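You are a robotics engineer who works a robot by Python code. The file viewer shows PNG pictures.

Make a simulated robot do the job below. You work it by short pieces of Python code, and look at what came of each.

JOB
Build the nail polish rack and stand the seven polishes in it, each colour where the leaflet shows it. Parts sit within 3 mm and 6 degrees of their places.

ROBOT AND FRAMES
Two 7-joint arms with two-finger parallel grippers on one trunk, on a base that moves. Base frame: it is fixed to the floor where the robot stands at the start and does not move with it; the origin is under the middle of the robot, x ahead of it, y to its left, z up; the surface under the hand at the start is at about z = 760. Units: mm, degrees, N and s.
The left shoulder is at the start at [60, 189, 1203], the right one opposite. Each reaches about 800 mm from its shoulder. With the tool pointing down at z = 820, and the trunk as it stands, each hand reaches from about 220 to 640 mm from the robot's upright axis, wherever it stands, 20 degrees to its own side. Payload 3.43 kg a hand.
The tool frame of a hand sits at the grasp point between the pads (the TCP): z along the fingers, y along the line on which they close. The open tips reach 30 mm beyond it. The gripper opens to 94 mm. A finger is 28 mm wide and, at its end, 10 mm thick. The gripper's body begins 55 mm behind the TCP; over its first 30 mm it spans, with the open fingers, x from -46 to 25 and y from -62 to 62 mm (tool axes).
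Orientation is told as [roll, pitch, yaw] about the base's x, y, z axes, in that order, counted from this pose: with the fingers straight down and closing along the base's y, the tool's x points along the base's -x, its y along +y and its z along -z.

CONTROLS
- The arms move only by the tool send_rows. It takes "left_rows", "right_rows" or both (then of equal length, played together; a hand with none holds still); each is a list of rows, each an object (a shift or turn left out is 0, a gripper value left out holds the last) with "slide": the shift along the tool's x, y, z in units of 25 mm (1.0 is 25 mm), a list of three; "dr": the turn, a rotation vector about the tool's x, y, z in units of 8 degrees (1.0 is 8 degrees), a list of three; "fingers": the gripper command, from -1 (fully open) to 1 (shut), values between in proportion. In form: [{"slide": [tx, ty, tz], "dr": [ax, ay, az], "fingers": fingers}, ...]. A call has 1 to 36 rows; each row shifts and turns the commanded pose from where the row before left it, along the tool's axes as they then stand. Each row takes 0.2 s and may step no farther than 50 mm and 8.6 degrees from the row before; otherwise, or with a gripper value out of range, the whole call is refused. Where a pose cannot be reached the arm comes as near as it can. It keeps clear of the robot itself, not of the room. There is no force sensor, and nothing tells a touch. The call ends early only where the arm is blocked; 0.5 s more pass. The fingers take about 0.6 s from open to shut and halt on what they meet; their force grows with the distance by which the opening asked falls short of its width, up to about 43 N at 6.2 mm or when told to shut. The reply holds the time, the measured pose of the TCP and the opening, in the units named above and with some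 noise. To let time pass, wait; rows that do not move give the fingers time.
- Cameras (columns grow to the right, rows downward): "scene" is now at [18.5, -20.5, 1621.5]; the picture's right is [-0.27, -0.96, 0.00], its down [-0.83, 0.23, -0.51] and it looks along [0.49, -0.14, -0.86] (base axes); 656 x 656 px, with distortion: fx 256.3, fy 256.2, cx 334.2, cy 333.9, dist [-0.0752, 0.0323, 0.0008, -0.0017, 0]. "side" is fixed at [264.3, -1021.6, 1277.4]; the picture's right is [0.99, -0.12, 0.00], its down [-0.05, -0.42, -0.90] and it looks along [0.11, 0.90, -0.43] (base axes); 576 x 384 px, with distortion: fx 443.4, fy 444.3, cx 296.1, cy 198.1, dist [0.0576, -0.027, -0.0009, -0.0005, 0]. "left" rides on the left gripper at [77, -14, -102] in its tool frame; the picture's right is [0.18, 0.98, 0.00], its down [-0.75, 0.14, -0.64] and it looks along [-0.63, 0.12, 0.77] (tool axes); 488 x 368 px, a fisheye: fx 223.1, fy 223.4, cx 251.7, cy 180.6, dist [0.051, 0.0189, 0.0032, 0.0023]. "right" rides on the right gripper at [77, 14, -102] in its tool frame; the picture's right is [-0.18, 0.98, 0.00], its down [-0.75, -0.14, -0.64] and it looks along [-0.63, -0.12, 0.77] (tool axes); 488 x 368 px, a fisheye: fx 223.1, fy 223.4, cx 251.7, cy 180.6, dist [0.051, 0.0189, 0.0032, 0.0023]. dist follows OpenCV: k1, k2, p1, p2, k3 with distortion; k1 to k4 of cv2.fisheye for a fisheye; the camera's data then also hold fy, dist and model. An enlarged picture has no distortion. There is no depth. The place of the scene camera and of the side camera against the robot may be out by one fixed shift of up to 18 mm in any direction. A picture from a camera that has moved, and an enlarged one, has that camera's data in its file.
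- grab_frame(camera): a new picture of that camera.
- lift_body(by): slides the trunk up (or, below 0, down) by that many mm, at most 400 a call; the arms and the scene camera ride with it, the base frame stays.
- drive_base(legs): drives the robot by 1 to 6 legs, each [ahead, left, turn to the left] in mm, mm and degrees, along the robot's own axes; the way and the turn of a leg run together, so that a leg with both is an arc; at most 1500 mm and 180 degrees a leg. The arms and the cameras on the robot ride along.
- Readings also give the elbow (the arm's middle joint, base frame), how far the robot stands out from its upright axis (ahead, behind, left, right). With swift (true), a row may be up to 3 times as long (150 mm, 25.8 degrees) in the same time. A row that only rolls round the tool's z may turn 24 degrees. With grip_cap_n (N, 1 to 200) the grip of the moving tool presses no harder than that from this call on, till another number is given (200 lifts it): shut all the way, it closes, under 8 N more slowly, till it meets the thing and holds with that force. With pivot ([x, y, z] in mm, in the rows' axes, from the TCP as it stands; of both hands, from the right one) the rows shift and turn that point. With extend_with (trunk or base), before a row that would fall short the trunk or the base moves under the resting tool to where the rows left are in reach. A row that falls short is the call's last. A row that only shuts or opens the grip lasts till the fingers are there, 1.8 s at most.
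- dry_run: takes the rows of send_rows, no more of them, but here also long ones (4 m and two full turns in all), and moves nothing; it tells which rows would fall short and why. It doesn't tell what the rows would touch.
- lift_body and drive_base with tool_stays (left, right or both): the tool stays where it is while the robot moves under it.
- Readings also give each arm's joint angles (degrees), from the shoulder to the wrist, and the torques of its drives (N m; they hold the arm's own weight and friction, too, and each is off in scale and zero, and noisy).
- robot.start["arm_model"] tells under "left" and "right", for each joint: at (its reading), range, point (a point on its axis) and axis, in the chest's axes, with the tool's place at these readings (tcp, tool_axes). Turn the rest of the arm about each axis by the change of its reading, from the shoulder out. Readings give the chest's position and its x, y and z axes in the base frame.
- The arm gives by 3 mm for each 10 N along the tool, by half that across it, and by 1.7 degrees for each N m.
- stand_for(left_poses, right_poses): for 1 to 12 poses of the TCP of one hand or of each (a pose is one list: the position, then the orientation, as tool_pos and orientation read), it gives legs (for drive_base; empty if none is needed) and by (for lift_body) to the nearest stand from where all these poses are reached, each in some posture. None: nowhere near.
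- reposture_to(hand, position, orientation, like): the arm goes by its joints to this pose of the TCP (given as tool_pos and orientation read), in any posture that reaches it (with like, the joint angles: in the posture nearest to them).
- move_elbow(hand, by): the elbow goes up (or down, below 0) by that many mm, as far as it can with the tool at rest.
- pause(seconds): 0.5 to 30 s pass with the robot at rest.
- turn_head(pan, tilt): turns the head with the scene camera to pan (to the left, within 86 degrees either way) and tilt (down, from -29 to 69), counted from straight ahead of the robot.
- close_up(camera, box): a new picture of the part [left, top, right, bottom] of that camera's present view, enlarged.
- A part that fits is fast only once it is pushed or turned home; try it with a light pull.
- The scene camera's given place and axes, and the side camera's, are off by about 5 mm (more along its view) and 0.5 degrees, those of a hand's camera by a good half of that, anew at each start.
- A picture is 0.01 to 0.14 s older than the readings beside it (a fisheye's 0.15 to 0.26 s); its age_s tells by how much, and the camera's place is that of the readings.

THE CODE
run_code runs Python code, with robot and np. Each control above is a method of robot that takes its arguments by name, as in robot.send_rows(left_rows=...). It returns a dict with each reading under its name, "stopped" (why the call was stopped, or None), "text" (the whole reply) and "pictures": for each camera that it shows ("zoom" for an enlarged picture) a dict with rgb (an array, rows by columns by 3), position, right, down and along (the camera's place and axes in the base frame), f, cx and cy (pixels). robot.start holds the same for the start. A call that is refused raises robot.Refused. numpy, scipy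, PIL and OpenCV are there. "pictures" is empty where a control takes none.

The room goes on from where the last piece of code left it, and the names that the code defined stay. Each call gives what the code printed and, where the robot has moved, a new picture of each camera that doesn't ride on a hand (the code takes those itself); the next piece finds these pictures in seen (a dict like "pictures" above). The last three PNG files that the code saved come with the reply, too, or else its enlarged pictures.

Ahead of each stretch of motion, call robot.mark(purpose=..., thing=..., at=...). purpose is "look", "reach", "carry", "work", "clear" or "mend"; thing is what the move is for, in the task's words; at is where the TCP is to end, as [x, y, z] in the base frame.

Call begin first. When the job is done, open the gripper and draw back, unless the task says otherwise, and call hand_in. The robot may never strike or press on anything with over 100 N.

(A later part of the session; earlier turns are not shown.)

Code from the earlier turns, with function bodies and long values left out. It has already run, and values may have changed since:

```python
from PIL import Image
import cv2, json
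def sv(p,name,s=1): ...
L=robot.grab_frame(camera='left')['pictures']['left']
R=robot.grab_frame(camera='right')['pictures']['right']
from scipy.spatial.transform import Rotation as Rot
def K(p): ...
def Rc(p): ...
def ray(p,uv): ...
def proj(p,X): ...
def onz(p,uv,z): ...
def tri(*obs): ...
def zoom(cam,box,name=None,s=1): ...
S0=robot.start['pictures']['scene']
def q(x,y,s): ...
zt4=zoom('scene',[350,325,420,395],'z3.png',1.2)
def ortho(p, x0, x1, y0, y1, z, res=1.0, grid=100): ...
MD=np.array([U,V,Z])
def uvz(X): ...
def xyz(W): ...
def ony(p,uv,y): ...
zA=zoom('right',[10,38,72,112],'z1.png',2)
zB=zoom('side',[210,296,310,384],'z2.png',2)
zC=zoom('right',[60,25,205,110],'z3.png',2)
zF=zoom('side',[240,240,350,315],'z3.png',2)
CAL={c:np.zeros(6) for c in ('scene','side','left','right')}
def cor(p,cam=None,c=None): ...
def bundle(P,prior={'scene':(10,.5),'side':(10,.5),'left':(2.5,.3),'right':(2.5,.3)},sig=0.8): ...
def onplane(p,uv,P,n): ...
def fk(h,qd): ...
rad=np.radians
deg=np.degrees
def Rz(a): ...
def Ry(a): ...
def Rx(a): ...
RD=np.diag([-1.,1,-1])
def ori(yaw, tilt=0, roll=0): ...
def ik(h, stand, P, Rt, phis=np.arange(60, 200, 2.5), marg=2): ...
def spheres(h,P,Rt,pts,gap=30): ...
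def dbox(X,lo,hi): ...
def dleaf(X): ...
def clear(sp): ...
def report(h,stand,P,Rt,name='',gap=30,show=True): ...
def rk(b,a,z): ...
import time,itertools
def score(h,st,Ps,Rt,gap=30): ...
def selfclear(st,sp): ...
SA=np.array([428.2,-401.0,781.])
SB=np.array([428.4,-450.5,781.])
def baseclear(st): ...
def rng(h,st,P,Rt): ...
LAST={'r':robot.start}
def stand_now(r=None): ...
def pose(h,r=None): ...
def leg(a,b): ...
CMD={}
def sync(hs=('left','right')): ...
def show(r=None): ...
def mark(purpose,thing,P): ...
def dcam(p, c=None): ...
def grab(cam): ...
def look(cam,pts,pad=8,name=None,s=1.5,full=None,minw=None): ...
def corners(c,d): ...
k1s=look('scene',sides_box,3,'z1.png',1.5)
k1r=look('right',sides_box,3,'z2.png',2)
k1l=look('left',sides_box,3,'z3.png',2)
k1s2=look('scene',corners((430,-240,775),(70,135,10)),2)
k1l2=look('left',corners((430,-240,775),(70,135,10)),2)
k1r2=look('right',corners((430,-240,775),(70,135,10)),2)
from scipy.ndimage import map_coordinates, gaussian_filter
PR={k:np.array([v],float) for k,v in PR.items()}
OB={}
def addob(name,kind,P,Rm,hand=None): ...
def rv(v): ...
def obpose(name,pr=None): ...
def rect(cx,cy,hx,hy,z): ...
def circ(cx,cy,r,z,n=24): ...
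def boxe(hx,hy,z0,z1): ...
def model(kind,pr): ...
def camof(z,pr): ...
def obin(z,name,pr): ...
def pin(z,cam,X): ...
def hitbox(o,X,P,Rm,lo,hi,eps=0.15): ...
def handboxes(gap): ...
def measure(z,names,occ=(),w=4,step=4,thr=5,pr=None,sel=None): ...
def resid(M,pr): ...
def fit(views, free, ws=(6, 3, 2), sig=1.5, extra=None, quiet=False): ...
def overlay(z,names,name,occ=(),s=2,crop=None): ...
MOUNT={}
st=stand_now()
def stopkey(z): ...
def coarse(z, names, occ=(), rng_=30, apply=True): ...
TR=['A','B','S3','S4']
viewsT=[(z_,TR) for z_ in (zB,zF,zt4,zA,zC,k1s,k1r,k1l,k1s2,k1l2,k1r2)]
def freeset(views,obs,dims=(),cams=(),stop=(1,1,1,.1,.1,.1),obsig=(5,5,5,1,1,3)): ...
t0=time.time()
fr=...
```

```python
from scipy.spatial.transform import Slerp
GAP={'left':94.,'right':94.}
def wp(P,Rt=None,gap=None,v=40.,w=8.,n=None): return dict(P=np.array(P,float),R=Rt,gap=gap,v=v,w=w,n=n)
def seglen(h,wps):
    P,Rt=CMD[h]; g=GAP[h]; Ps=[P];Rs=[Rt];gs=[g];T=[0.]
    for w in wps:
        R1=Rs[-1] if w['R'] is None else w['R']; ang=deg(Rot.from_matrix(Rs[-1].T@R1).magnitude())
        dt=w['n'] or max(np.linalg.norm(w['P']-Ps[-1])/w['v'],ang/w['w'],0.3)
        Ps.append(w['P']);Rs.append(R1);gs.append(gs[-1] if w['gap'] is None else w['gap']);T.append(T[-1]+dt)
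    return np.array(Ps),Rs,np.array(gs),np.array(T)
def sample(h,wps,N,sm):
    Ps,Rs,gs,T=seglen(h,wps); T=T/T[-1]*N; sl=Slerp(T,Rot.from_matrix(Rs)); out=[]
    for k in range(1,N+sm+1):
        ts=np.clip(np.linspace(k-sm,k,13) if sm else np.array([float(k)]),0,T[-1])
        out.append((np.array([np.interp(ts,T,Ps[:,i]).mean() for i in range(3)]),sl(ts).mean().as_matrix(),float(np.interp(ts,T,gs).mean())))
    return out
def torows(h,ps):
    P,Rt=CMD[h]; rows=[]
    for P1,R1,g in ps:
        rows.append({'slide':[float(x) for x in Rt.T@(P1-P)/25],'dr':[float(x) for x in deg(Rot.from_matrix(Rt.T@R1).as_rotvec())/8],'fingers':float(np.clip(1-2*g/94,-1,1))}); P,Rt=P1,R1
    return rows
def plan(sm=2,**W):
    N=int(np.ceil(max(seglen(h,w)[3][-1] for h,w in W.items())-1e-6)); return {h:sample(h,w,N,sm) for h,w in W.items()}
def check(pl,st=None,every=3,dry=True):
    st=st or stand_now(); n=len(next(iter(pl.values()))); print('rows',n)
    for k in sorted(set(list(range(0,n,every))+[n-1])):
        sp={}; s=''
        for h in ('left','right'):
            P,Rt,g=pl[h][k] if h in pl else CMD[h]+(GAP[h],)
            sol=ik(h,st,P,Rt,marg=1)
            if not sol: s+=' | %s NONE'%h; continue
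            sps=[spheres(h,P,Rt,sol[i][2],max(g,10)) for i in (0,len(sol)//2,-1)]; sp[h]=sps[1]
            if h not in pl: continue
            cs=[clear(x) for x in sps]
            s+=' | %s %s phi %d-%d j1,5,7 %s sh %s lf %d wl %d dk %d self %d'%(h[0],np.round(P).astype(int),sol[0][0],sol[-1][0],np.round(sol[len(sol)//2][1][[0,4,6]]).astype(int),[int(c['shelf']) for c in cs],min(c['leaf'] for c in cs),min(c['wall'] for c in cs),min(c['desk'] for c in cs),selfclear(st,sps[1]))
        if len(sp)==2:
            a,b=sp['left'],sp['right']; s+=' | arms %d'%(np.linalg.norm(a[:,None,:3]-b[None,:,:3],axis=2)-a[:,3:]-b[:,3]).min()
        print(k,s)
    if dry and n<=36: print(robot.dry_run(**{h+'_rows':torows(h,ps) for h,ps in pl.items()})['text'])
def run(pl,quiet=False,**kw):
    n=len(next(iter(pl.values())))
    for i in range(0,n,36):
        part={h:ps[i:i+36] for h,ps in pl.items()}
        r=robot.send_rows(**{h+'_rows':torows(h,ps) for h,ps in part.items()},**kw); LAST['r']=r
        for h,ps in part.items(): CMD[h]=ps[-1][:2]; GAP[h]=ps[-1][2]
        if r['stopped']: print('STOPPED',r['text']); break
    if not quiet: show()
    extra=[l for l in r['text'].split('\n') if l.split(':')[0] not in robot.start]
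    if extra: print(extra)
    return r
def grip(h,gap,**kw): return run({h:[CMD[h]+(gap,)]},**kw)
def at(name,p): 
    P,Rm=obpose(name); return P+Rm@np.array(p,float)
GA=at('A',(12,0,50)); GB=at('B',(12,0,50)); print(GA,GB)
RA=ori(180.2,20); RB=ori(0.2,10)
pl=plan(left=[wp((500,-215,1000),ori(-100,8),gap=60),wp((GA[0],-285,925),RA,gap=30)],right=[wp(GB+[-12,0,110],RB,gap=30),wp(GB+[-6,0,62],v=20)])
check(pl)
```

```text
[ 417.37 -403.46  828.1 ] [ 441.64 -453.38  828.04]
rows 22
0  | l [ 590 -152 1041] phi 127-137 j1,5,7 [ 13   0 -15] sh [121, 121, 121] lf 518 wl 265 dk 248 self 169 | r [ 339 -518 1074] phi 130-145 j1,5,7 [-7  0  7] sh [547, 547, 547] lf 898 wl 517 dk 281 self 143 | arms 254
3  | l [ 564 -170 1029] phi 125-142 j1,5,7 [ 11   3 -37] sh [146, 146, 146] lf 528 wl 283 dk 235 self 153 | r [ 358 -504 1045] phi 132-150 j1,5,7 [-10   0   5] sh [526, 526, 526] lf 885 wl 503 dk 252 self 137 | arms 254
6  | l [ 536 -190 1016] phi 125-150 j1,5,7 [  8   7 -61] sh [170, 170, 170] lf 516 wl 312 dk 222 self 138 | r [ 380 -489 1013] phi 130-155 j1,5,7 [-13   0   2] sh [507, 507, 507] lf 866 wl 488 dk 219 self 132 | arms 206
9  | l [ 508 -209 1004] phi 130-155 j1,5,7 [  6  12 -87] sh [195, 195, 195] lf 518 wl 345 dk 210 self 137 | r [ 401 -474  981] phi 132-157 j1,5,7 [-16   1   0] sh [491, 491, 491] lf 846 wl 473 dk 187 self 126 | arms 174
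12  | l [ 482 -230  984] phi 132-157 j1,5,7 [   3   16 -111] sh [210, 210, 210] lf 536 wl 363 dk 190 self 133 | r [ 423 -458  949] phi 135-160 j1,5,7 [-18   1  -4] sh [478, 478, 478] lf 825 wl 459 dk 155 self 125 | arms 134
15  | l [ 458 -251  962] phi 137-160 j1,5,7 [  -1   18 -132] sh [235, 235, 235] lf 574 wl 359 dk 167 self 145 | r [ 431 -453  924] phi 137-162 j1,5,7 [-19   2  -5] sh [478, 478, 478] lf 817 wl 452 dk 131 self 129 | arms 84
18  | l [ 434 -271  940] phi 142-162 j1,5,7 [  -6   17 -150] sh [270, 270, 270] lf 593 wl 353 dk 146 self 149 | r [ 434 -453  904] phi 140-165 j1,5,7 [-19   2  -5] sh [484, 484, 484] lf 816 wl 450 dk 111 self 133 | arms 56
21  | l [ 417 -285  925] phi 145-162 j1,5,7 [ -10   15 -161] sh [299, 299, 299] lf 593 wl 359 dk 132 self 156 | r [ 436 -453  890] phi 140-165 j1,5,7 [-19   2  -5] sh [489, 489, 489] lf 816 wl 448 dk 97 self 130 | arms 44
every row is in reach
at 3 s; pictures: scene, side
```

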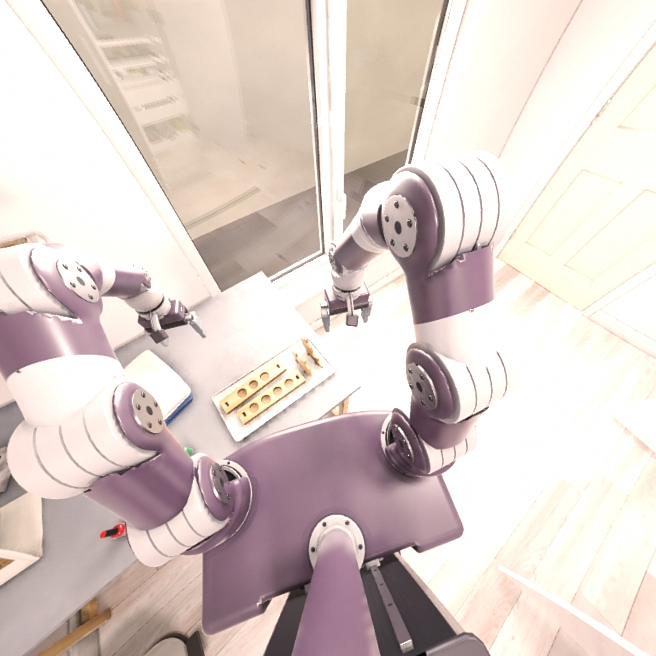

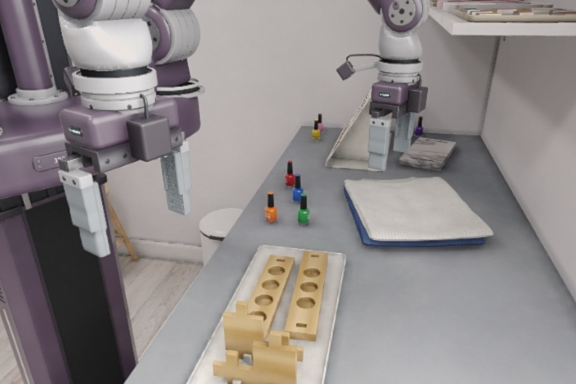

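```python
pl=plan(left=[wp((500,-205,1000),ori(-100,8),gap=60),wp((GA[0],-275,925),RA,gap=30)],right=[wp(GB+[-12,0,115],RB,gap=30),wp(GB+[-5,0,70],v=20)])
mark('reach','side panels',pl['right'][-1][0])
run(pl)
k2r=look('right',corners((428,-440,818),(62,30,55)),6,'z1.png',2)
k2l=look('left',corners((428,-380,800),(62,70,55)),6,'z2.png',2)
k2d=look('side',corners((428,-440,870),(90,30,90)),3,'z3.png',2)
```

```text
t 8.0 stopped None stand [  34.8 -233.3  -22.    -1.3]
  left [ 416.7 -275.5  925.8] gap 30.3 j [-8.6, 33.1, 36.2, 90.3, 16.4, 38.8, -163.1] phi 159.6  err [-0.7 -0.5  0.8] rot [-0.    0.    0.28]
  right [ 435.6 -451.8  897.6] gap 29.7 j [-19.0, 43.0, 23.7, 96.6, 6.6, 6.6, -10.0] phi 163.3  err [-1.   1.6 -0.4] rot [ 0.1 -0.2  0.1]
["left joints allow a turn about the tool's z of: [10.0, -330.0]", "right joints allow a turn about the tool's z of: [190.0, -160.0]"]
at 8 s; pictures: scene, side, z1.png, z2.png, z3.png
```

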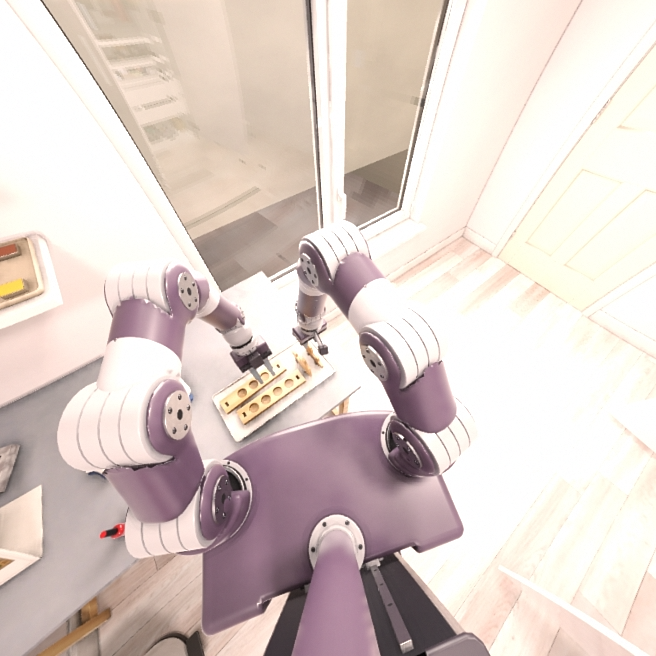

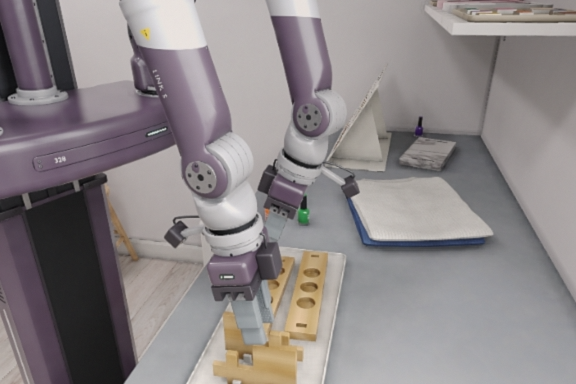

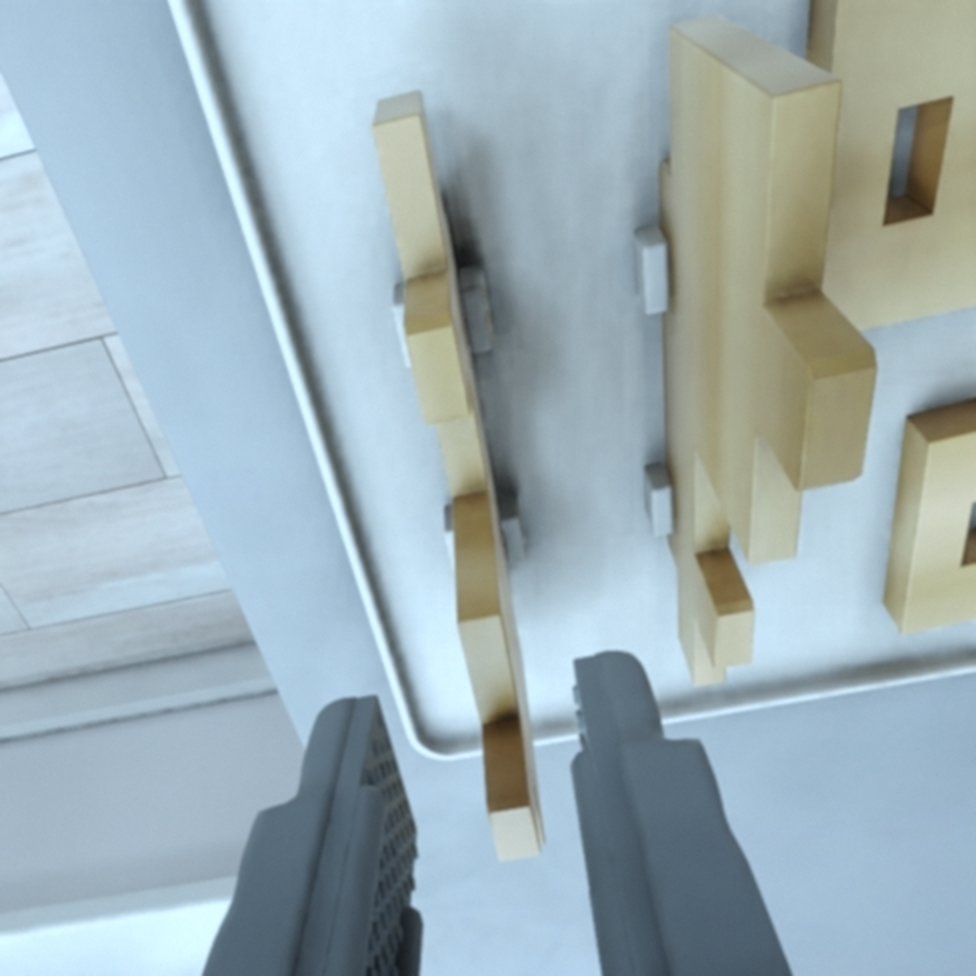

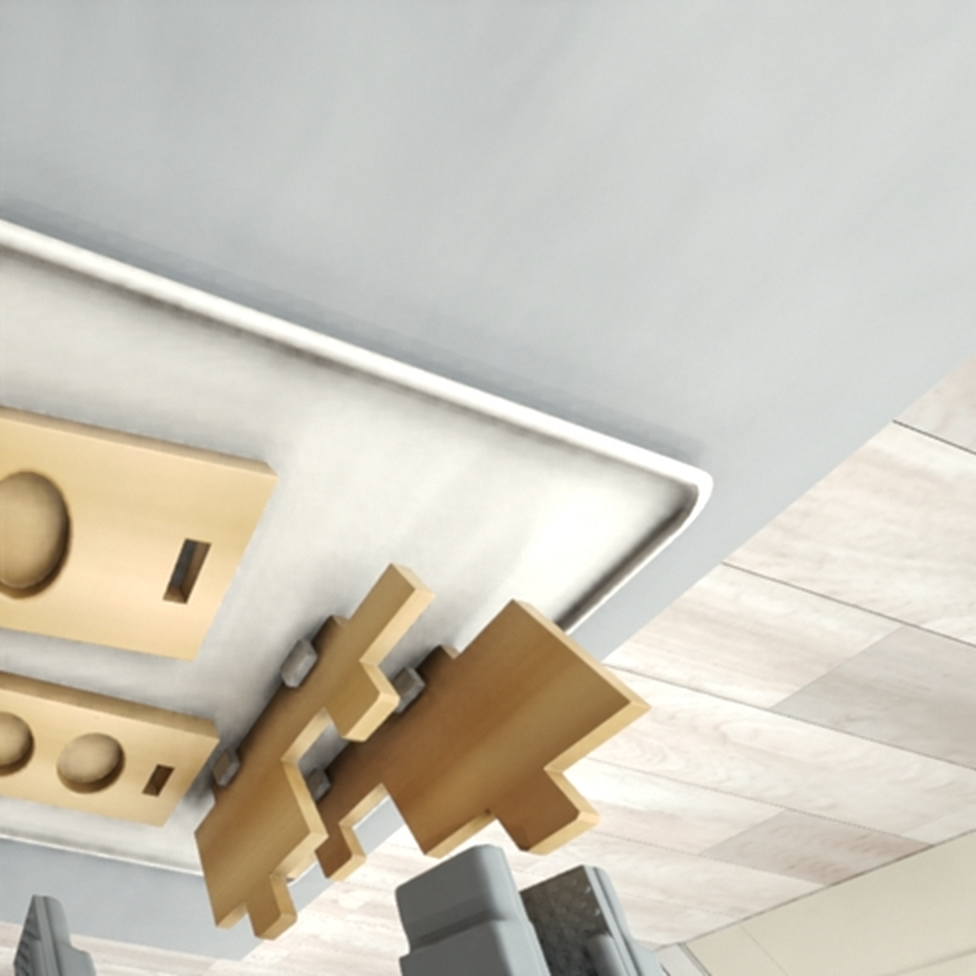

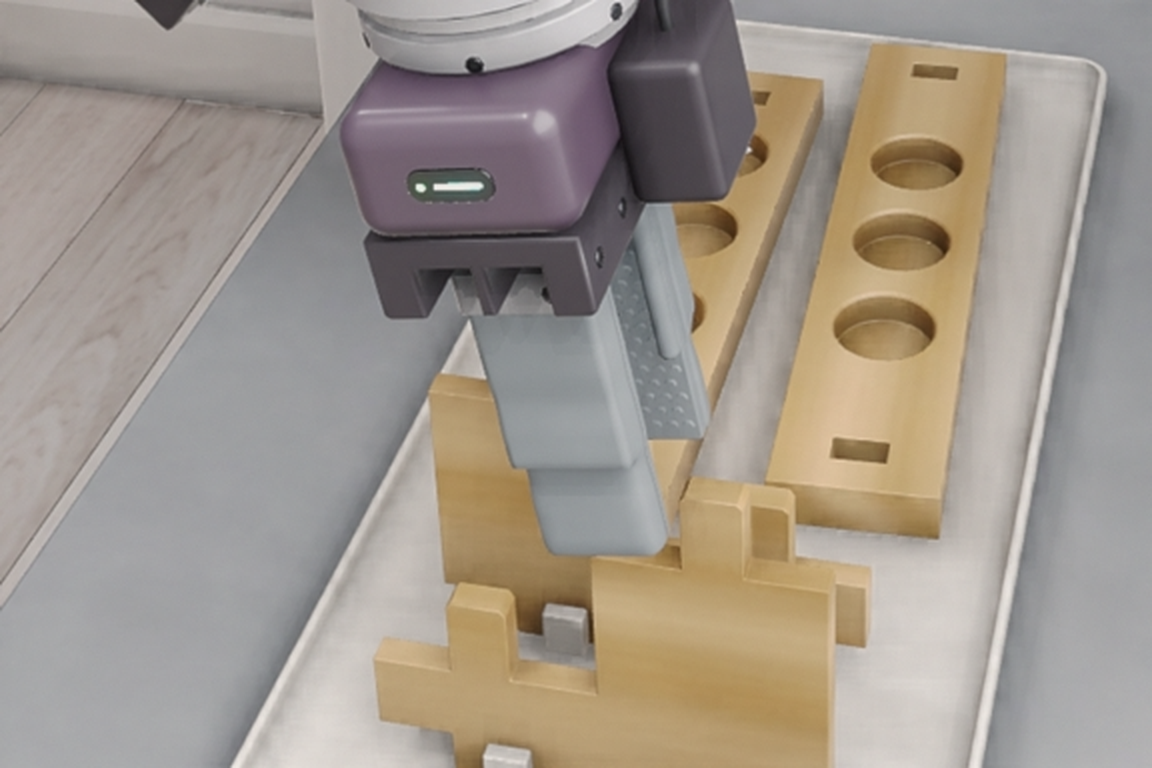

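```python
for z_ in (k2r,k2l): print(coarse(z_,TR,rng_=15))
viewsT+= [(k2r,TR),(k2l,TR)]
DIMS='W t tw td hl hh pc pw ph SL SW ST mc ma mb hr hp'.split()
M=fit(viewsT,freeset(viewsT,TR,cams=('scene','side','left','right')),ws=(5,),quiet=True)
M=fit(viewsT,freeset(viewsT,TR,dims=DIMS,cams=('scene','side','left','right')),ws=(3,2))
print({k:v for k,v in PR.items() if k.startswith('stop')})
def toolof(z,pr=None):
    # tool pose implied by the fitted camera pose of this picture
    pr=pr or PR; h=z['cam']; P,Rr=camof(z,pr); c=pr['cam.'+h]
    R0=Rr@rv(c[3:]).T; P0=P-R0@c[:3]; Rt=R0@MOUNT[h][1].T
    return P0-Rt@MOUNT[h][0],Rt
def drawfingers(z,name,names=(),s=2):
    overlay(z,names,name,s=s); im=np.array(Image.open(name)); Pt,Rt=toolof(z); g=z['gap']/2; cam=camof(z,PR)
    for sg in(-1,1):
        X=np.array([(14,sg*g,-10),(14,sg*g,30),(-14,sg*g,30),(14,sg*g,30),(14,sg*(g+10),30),(14,sg*(g+10),10)])@Rt.T+Pt
        p=(pin(z,cam,X)[0]+.5)*s-.5; cv2.polylines(im,[np.round(p*16).astype(np.int32)],False,(0,255,0),1,cv2.LINE_AA,4)
    Image.fromarray(im).save(name)
drawfingers(k2r,'z1.png',TR); drawfingers(k2l,'z2.png',TR)
for z_ in (k2r,k2l): print(toolof(z_)[0],CMD[z_['cam']][0],deg(Rot.from_matrix(toolof(z_)[1]@CMD[z_['cam']][1].T).as_rotvec()))
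```

```text
((np.float64(89.76163032267625), 5, 2), array([0.9 , 1.95, 0.72]))
((np.float64(122.41433746013757), -2, 3), array([-1.56,  1.32,  2.35]))
W [119.39] +- [0.23]
t [7.8] +- [0.04]
tw [79.46] +- [0.33]
td [14.49] +- [0.2]
hl [21.48] +- [0.14]
hh [67.44] +- [0.19]
pc [30.93] +- [0.08]
pw [15.68] +- [0.09]
ph [22.86] +- [0.1]
SL [243.83] +- [0.44]
SW [51.96] +- [0.1]
ST [15.41] +- [0.09]
mc [105.] +- [0.19]
ma [9.18] +- [0.09]
mb [16.99] +- [0.14]
hr [16.39] +- [0.04]
hp [46.09] +- [0.09]
ob.A [ 428.14 -402.99  778.65   -0.09   -0.05    0.23] +- [0.82 0.79 1.44 0.09 0.1  0.12]
ob.B [ 428.28 -452.97  778.68   -0.13    0.12    0.21] +- [0.87 0.83 1.44 0.1  0.11 0.12]
ob.S3 [ 465.57 -227.13  779.03   -0.4     0.2    -0.05] +- [0.74 0.72 1.45 0.09 0.15 0.12]
ob.S4 [ 393.93 -258.2   779.26   -0.3    -0.28    0.07] +- [0.74 0.71 1.44 0.09 0.15 0.12]
cam.scene [ 3.8  -0.39  4.34  0.49 -0.57  0.15] +- [3.55 3.4  2.66 0.13 0.13 0.13]
cam.side [-3.33  2.17 -8.93 -0.11  0.22 -0.03] +- [1.68 1.67 1.68 0.09 0.11 0.1 ]
cam.left [ 3.07 -1.16 -5.99 -0.37 -0.11 -0.02] +- [0.81 1.26 1.13 0.1  0.12 0.12]
cam.right [-2.35 -1.79  3.25  0.03  0.09  0.24] +- [0.9  1.29 1.17 0.11 0.11 0.11]
med res [('si', 'A', 279, 0.32), ('si', 'B', 351, 0.29), ('si', 'S3', 214, 0.32), ('si', 'S4', 141, 0.23), ('si', 'A', 36, 0.52), ('si', 'S3', 341, 0.3), ('si', 'S4', 410, 0.23), ('sc', 'S3', 396, 0.22), ('sc', 'S4', 315, 0.29), ('ri', 'A', 142, 0.28), ('ri', 'B', 88, 0.29), ('ri', 'S3', 152, 0.14), ('ri', 'S4', 277, 0.18), ('ri', 'A', 108, 0.17), ('ri', 'B', 12, 0.23), ('ri', 'S3', 359, 0.18), ('ri', 'S4', 484, 0.25), ('sc', 'A', 302, 0.37), ('sc', 'B', 341, 0.3), ('sc', 'S3', 98, 0.24), ('sc', 'S4', 96, 0.28), ('ri', 'A', 209, 0.22), ('ri', 'B', 151, 0.38), ('ri', 'S3', 156, 0.16), ('ri', 'S4', 178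, 0.4), ('le', 'A', 236, 0.1), ('le', 'B', 159, 0.18), ('le', 'S3', 101, 0.13), ('le', 'S4', 265, 0.19), ('sc', 'A', 105, 0.29), ('sc', 'B', 8, 0.1), ('sc', 'S3', 557, 0.12), ('sc', 'S4', 605, 0.25), ('le', 'A', 115, 0.11), ('le', 'B', 50, 0.18), ('le', 'S3', 420, 0.2), ('le', 'S4', 493, 0.16), ('ri', 'A', 36, 0.28), ('ri', 'S3', 297, 0.33), ('ri', 'S4', 306, 0.32), ('ri', 'A', 264, 0.32), ('ri', 'B', 262, 0.32), ('ri', 'S3', 74, 0.19), ('ri', 'S4', 62, 0.24), ('le', 'A', 142, 0.12), ('le', 'B', 147, 0.13), ('le', 'S3', 154, 0.2), ('le', 'S4', 129, 0.19)]
{'stop.scene.2.7': array([ 3.19, -1.95,  0.06,  0.  , -0.07, -0.05]), 'stop.right.2.7': array([ 0.07,  0.5 ,  0.04, -0.08,  0.02, -0.04]), 'stop.left.2.7': array([-0.58,  0.58, -0.14,  0.  , -0.02,  0.02]), 'stop.scene.0': array([-2.61, -2.05, -0.28, -0.02,  0.03,  0.06]), 'stop.right.0': array([0.29, 0.25, 0.02, 0.06, 0.02, 0.05]), 'stop.right.8.0': array([-0.07, -1.02, -0.67,  0.04,  0.01, -0.01]), 'stop.left.8.0': array([ 0.34, -0.03,  0.68,  0.  ,  0.03, -0.02])}
[ 436.6  -452.87  896.09] [ 436.64 -453.38  898.04] [ 0.14 -0.17  0.07]
[ 414.9  -275.05  925.21] [ 417.37 -275.    925.  ] [0.01 0.02 0.3 ]
at 8 s; pictures: z1.png, z2.png
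```

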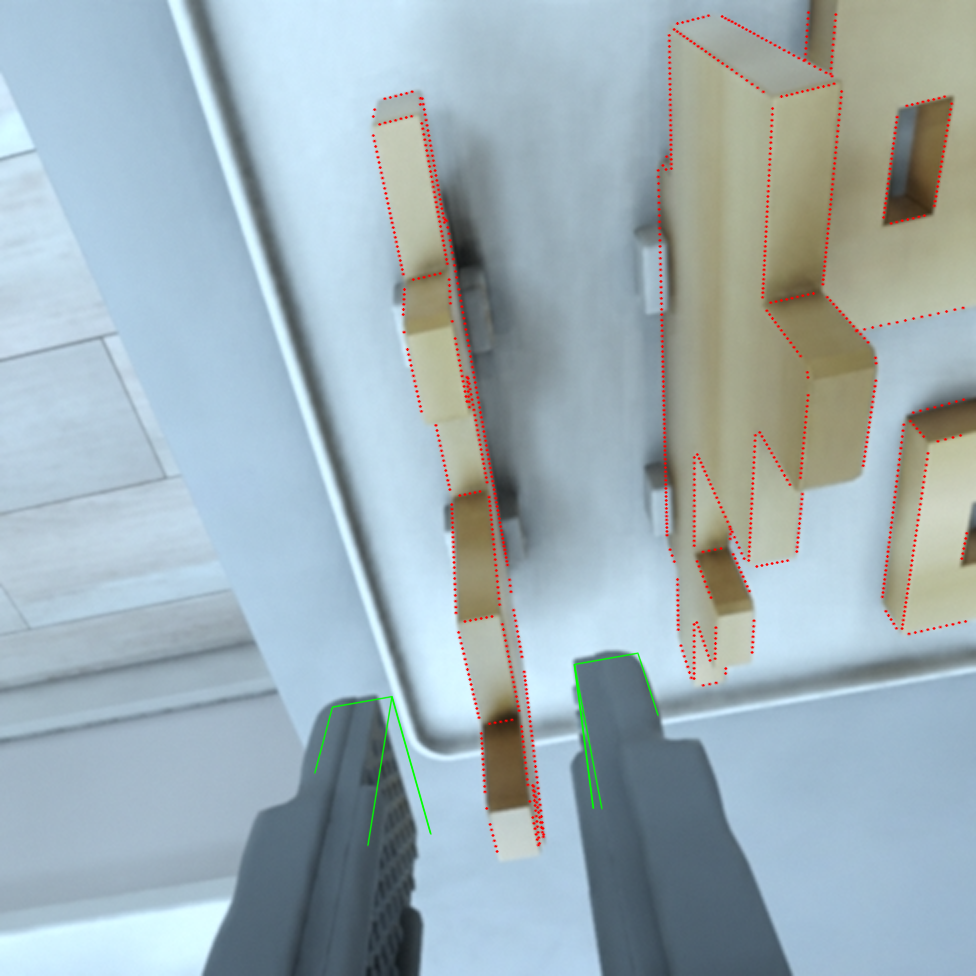

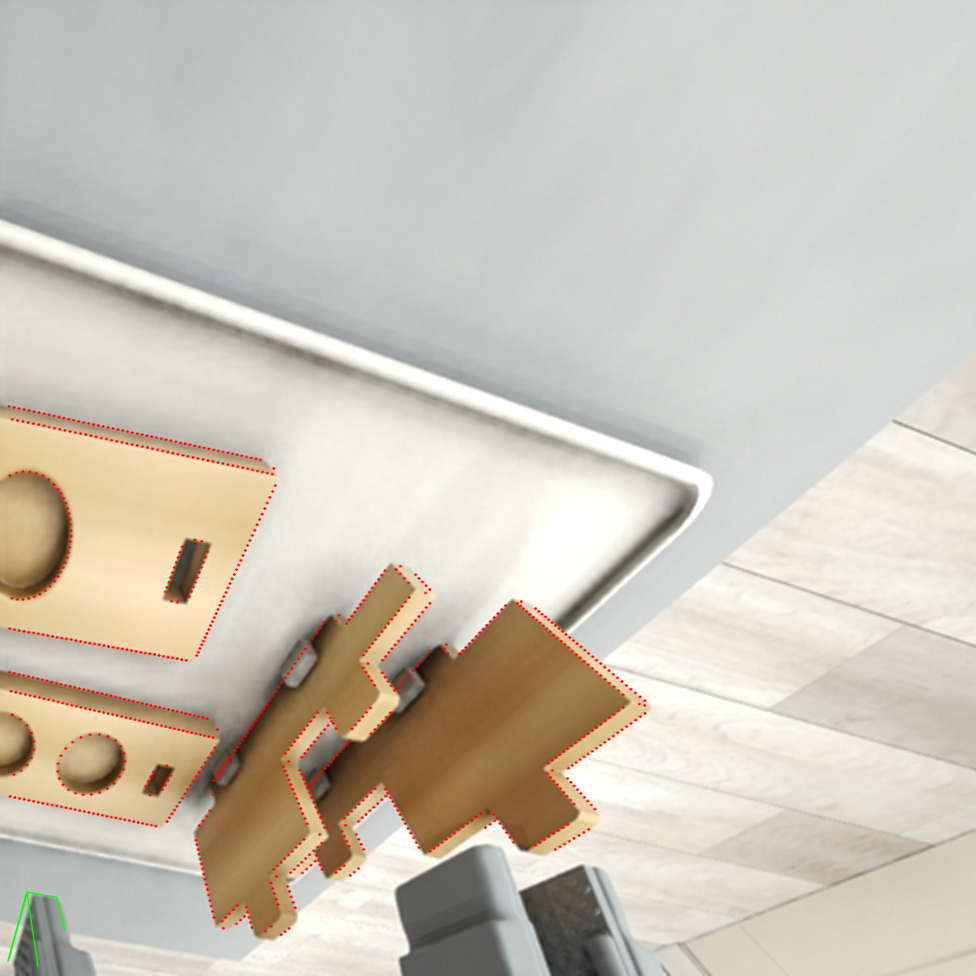

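```python
GB=at('B',(12,0,50))+(CMD['right'][0]-toolof(k2r)[0])+[0,0.9,0]; print(GB)
mark('reach','side panel',GB)
pl=plan(right=[wp(GB+[0,0,30],v=22),wp(GB,v=14)])
pl['right'].append(pl['right'][-1][:2]+(0.,))
run(pl)
k3r=look('right',corners((428,-445,818),(62,20,55)),6,'z1.png',2)
k3l=look('left',corners((428,-400,800),(62,60,55)),6,'z2.png',2)
k3d=look('side',corners((428,-440,830),(70,30,60)),3,'z3.png',2)
```

```text
[ 440.43 -452.42  830.61]
t 10.1 stopped None stand [  34.8 -233.3  -22.    -0.2]
  left [ 416.7 -275.5  925.8] gap 30.3 j [-8.6, 33.1, 36.2, 90.3, 16.4, 38.8, -163.1] phi 159.6  err [-0.7 -0.5  0.8] rot [-0.    0.    0.28]
  right [ 440.7 -452.2  831.6] gap 11.2 j [-19.2, 52.8, 28.1, 85.8, 12.7, 3.2, -15.9] phi 166.7  err [0.3 0.2 1. ] rot [ 0.1 -0.1  0.1]
["right joints allow a turn about the tool's z of: [330.0, -160.0]"]
at 10 s; pictures: scene, side, z1.png, z2.png, z3.png
```

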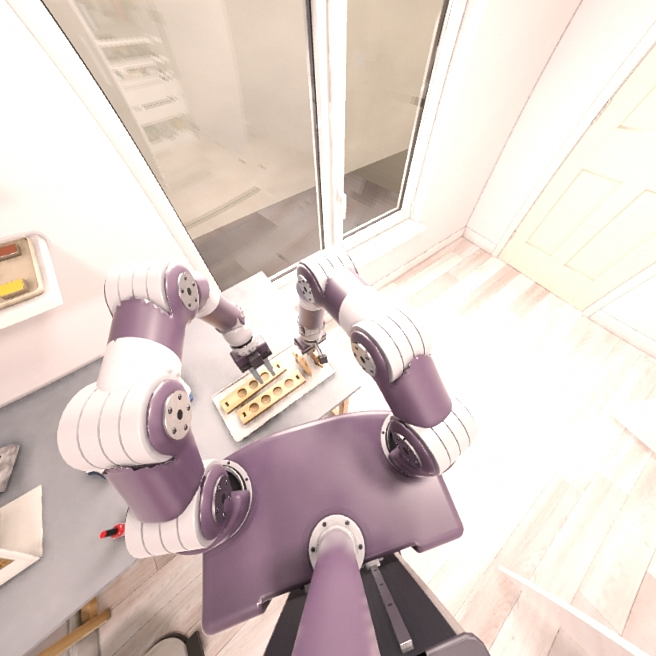

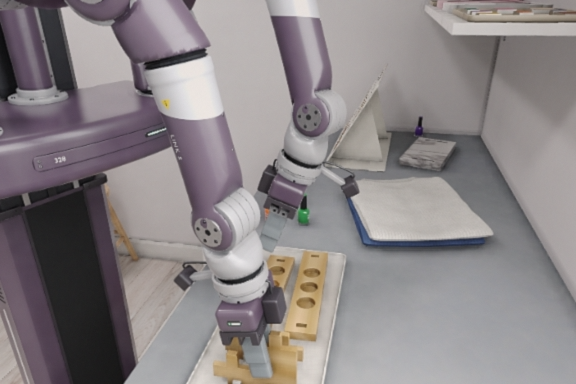

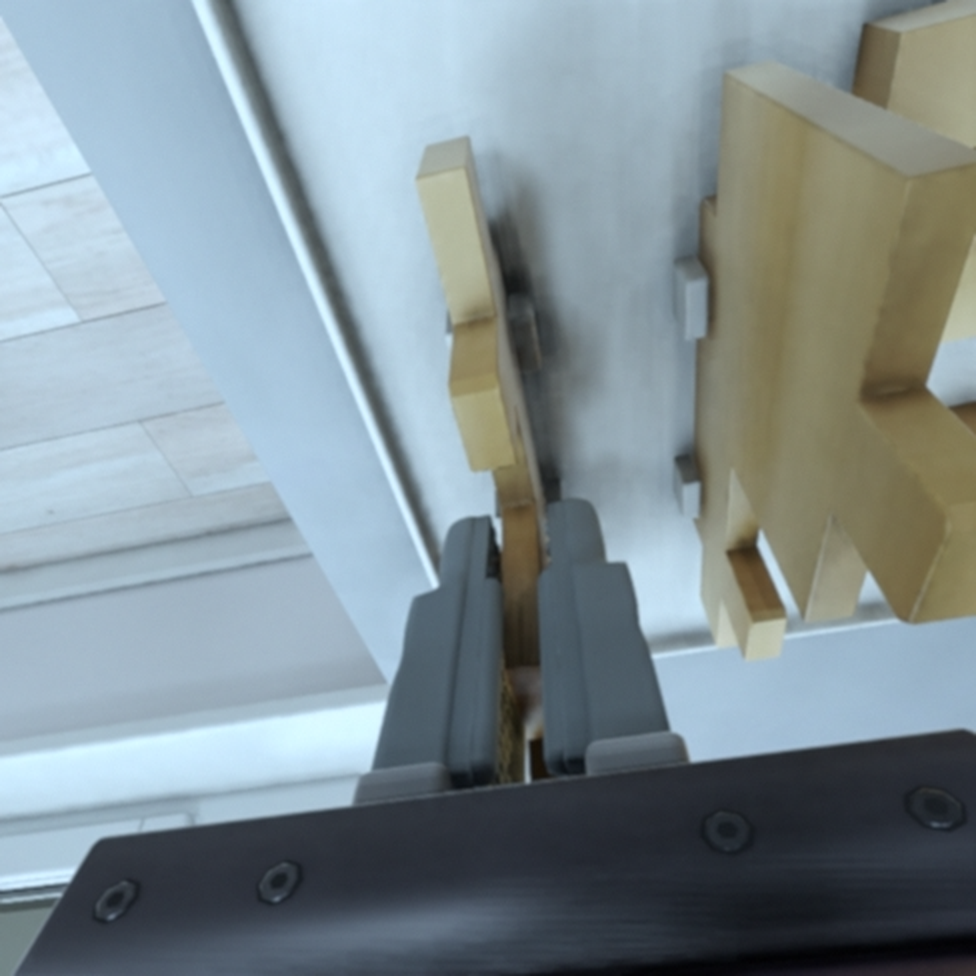

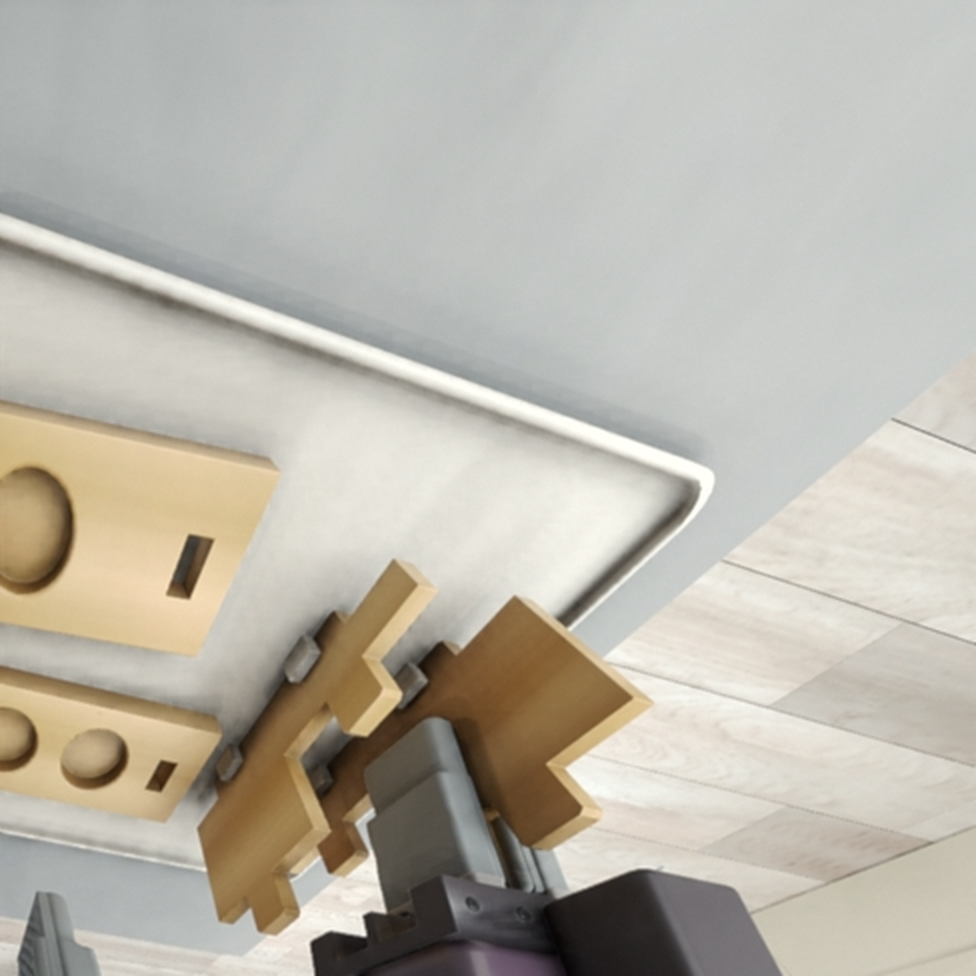

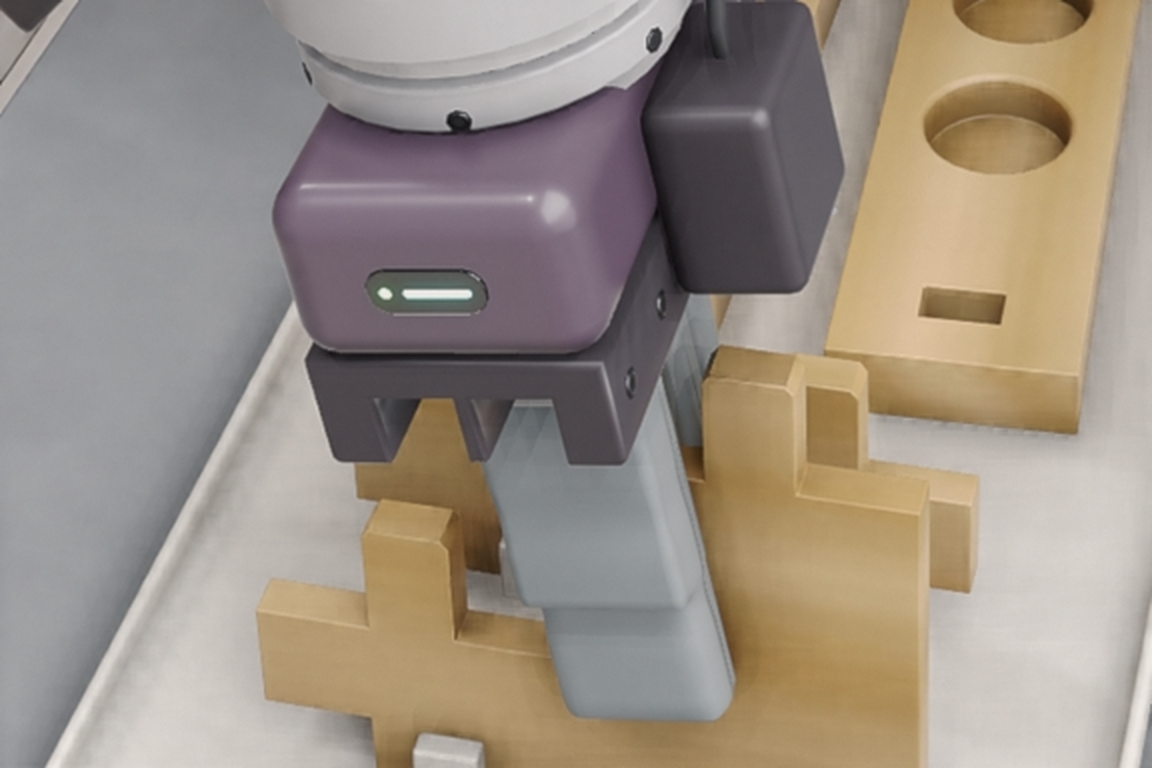

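```python
Pt,Rt=CMD['right']
za_=look('right',corners((0,0,5),(14,12,28))@Rt.T+Pt,2,'z1.png',2)
Pl,Rl=CMD['left']
zb_=look('left',corners((0,0,5),(14,22,28))@Rl.T+Pl,2,'z2.png',2)
zc_=look('side',corners((0,0,-5),(14,22,38))@Rl.T+Pl,2,'z3.png',2)
```

```text
at 10 s; pictures: z1.png, z2.png, z3.png
```

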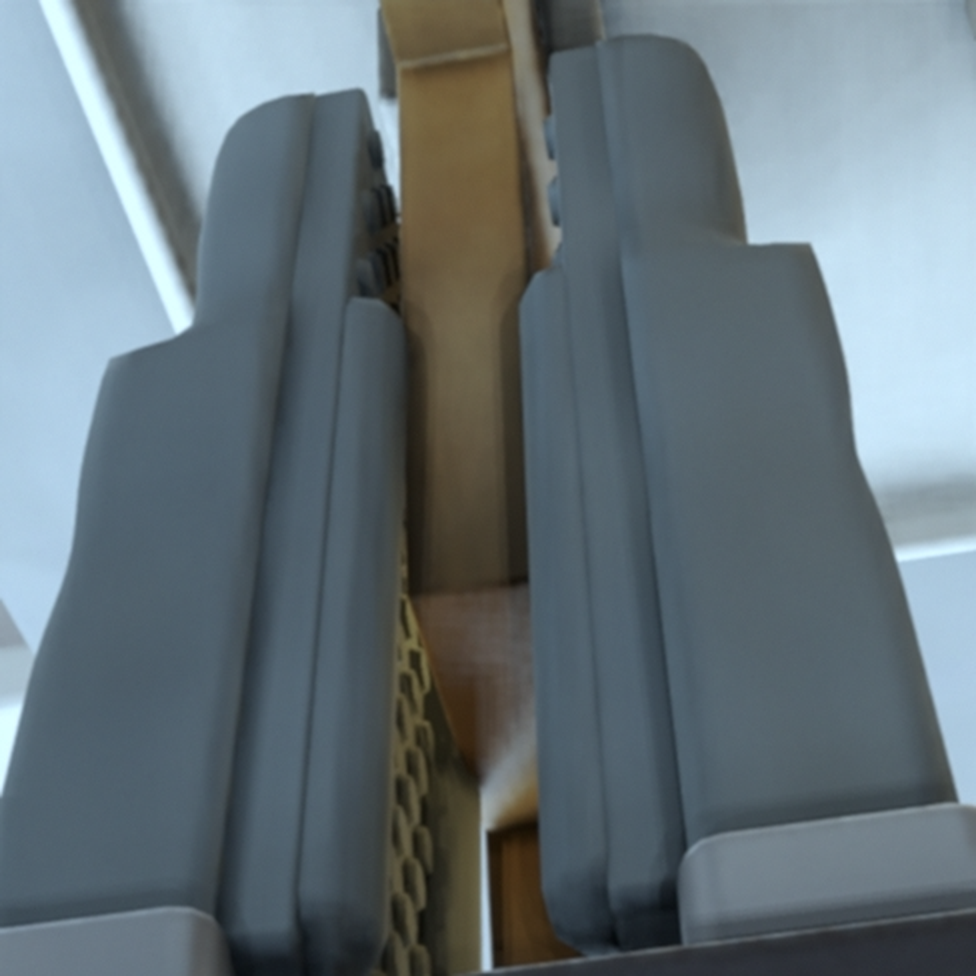

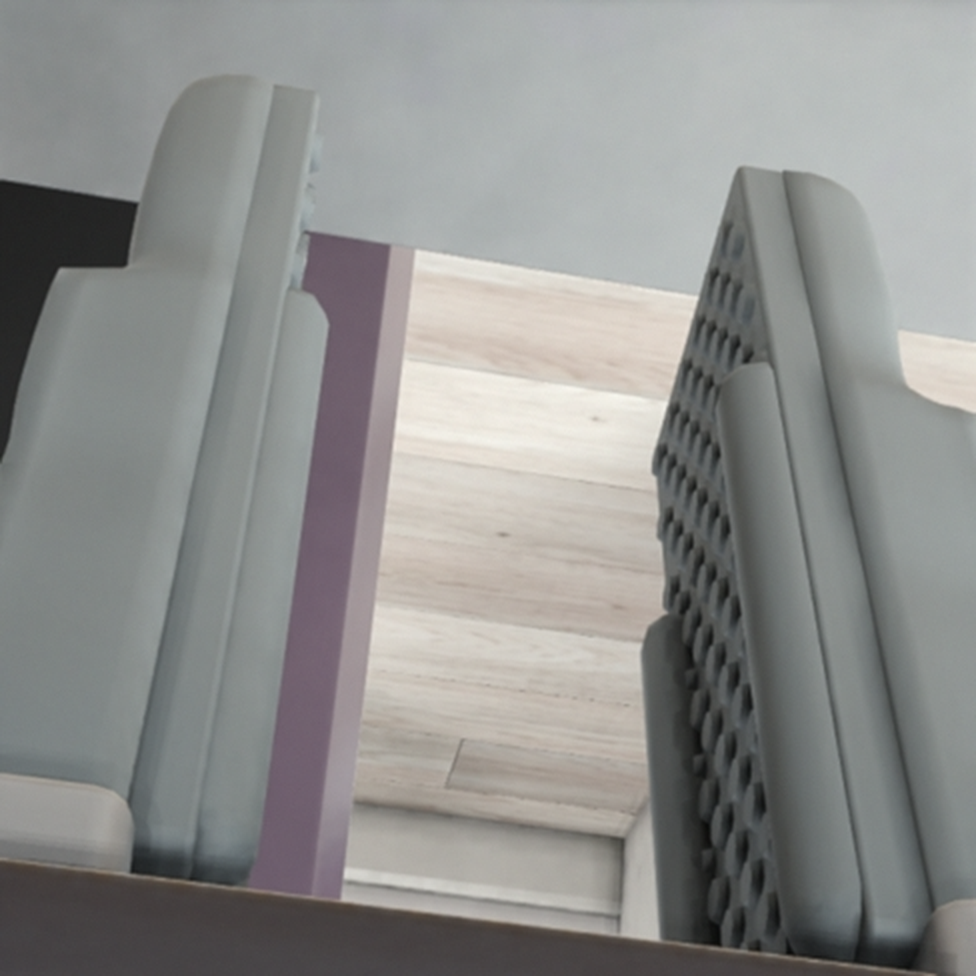

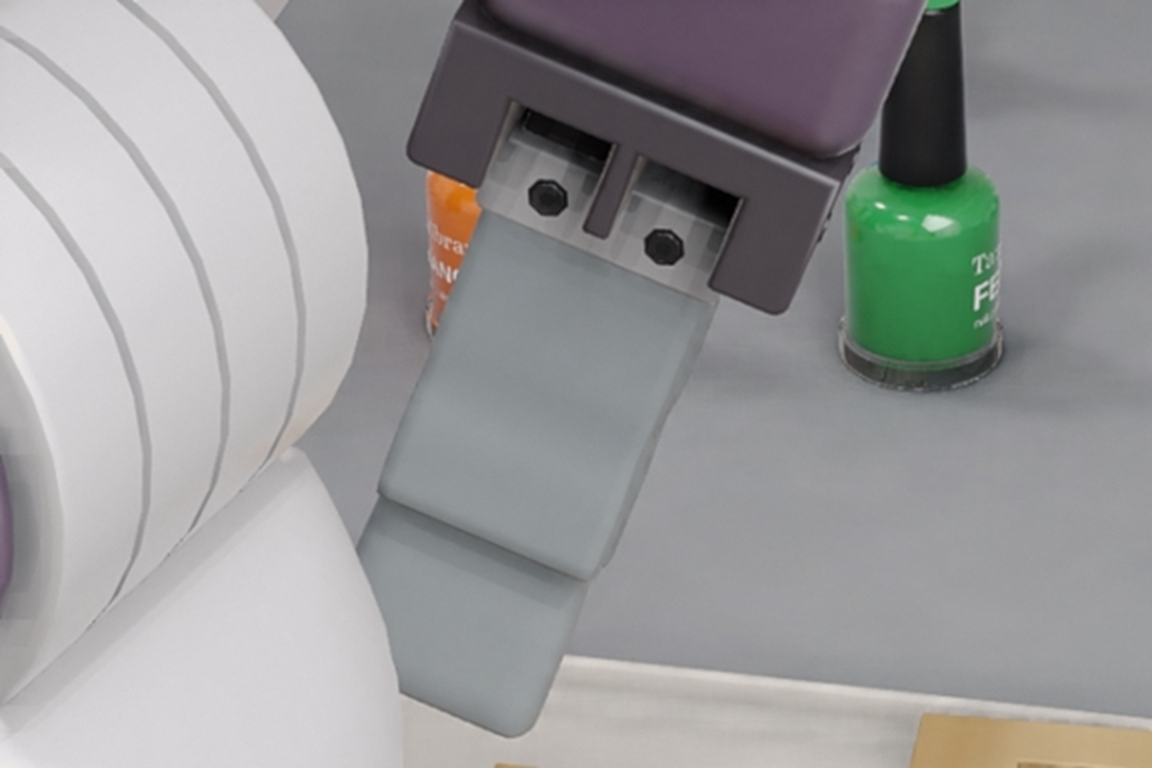

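```python
addob('B2','side',*obpose('B'))
for z_ in (k3r,k3l): print(coarse(z_,['A','B2','S3','S4'],rng_=12))
k3d['mask']=[[(130,0),(430,0),(430,150),(375,240),(365,365),(275,365),(240,250),(130,250)]]
v3=[(k3r,['A','B2','S3','S4']),(k3l,['A','B2','S3','S4']),(k3d,['A','B2','S3'])]
M=fit(v3,freeset(v3,['B2'],obsig=(2,2,1,1,1,1)),ws=(4,3,2))
print('B before',PR['ob.B'])
def hold(name,src,z):
    # make a hand-fixed copy of a static object, as seen in this hand picture
    h=z['cam']; P,Rm=obpose(src); addob(name,OB[src]['kind'],np.zeros(3),np.eye(3),hand=h)
    Pt,Rt=obin(z,name,PR); addob(name,OB[src]['kind'],Rt.T@(P-Pt),Rt.T@Rm,hand=h)
    print(name,'in hand',obpose(name)[0],deg(Rot.from_matrix(RD@obpose(name)[1]).as_rotvec()))
hold('Bh','B2',k3r)
drawfingers(k3r,'z1.png',['A','Bh','S3','S4']); overlay(k3d,['A','B2','S3'],'z2.png')
```

```text
((np.float64(102.91632067723596), 0, 0), array([0., 0., 0.]))
((np.float64(136.64366718250895), 0, 0), array([0., 0., 0.]))
ob.B2 [ 428.76 -453.02  778.81    0.27   -0.05    0.05] +- [0.09 0.13 0.13 0.16 0.1  0.11]
med res [('ri', 'A', 268, 0.31), ('ri', 'B2', 174, 0.52), ('ri', 'S3', 3, 0.23), ('ri', 'S4', 29, 0.39), ('le', 'A', 143, 0.21), ('le', 'B2', 109, 0.23), ('le', 'S3', 156, 0.15), ('le', 'S4', 130, 0.21), ('si', 'A', 69, 0.33), ('si', 'B2', 190, 0.36), ('si', 'S3', 211, 0.36)]
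B before [ 428.28 -452.97  778.68   -0.13    0.12    0.21]
Bh in hand [20.43 -0.99 48.95] [ 0.05 10.01 -0.1 ]
at 10 s; pictures: z1.png, z2.png
```

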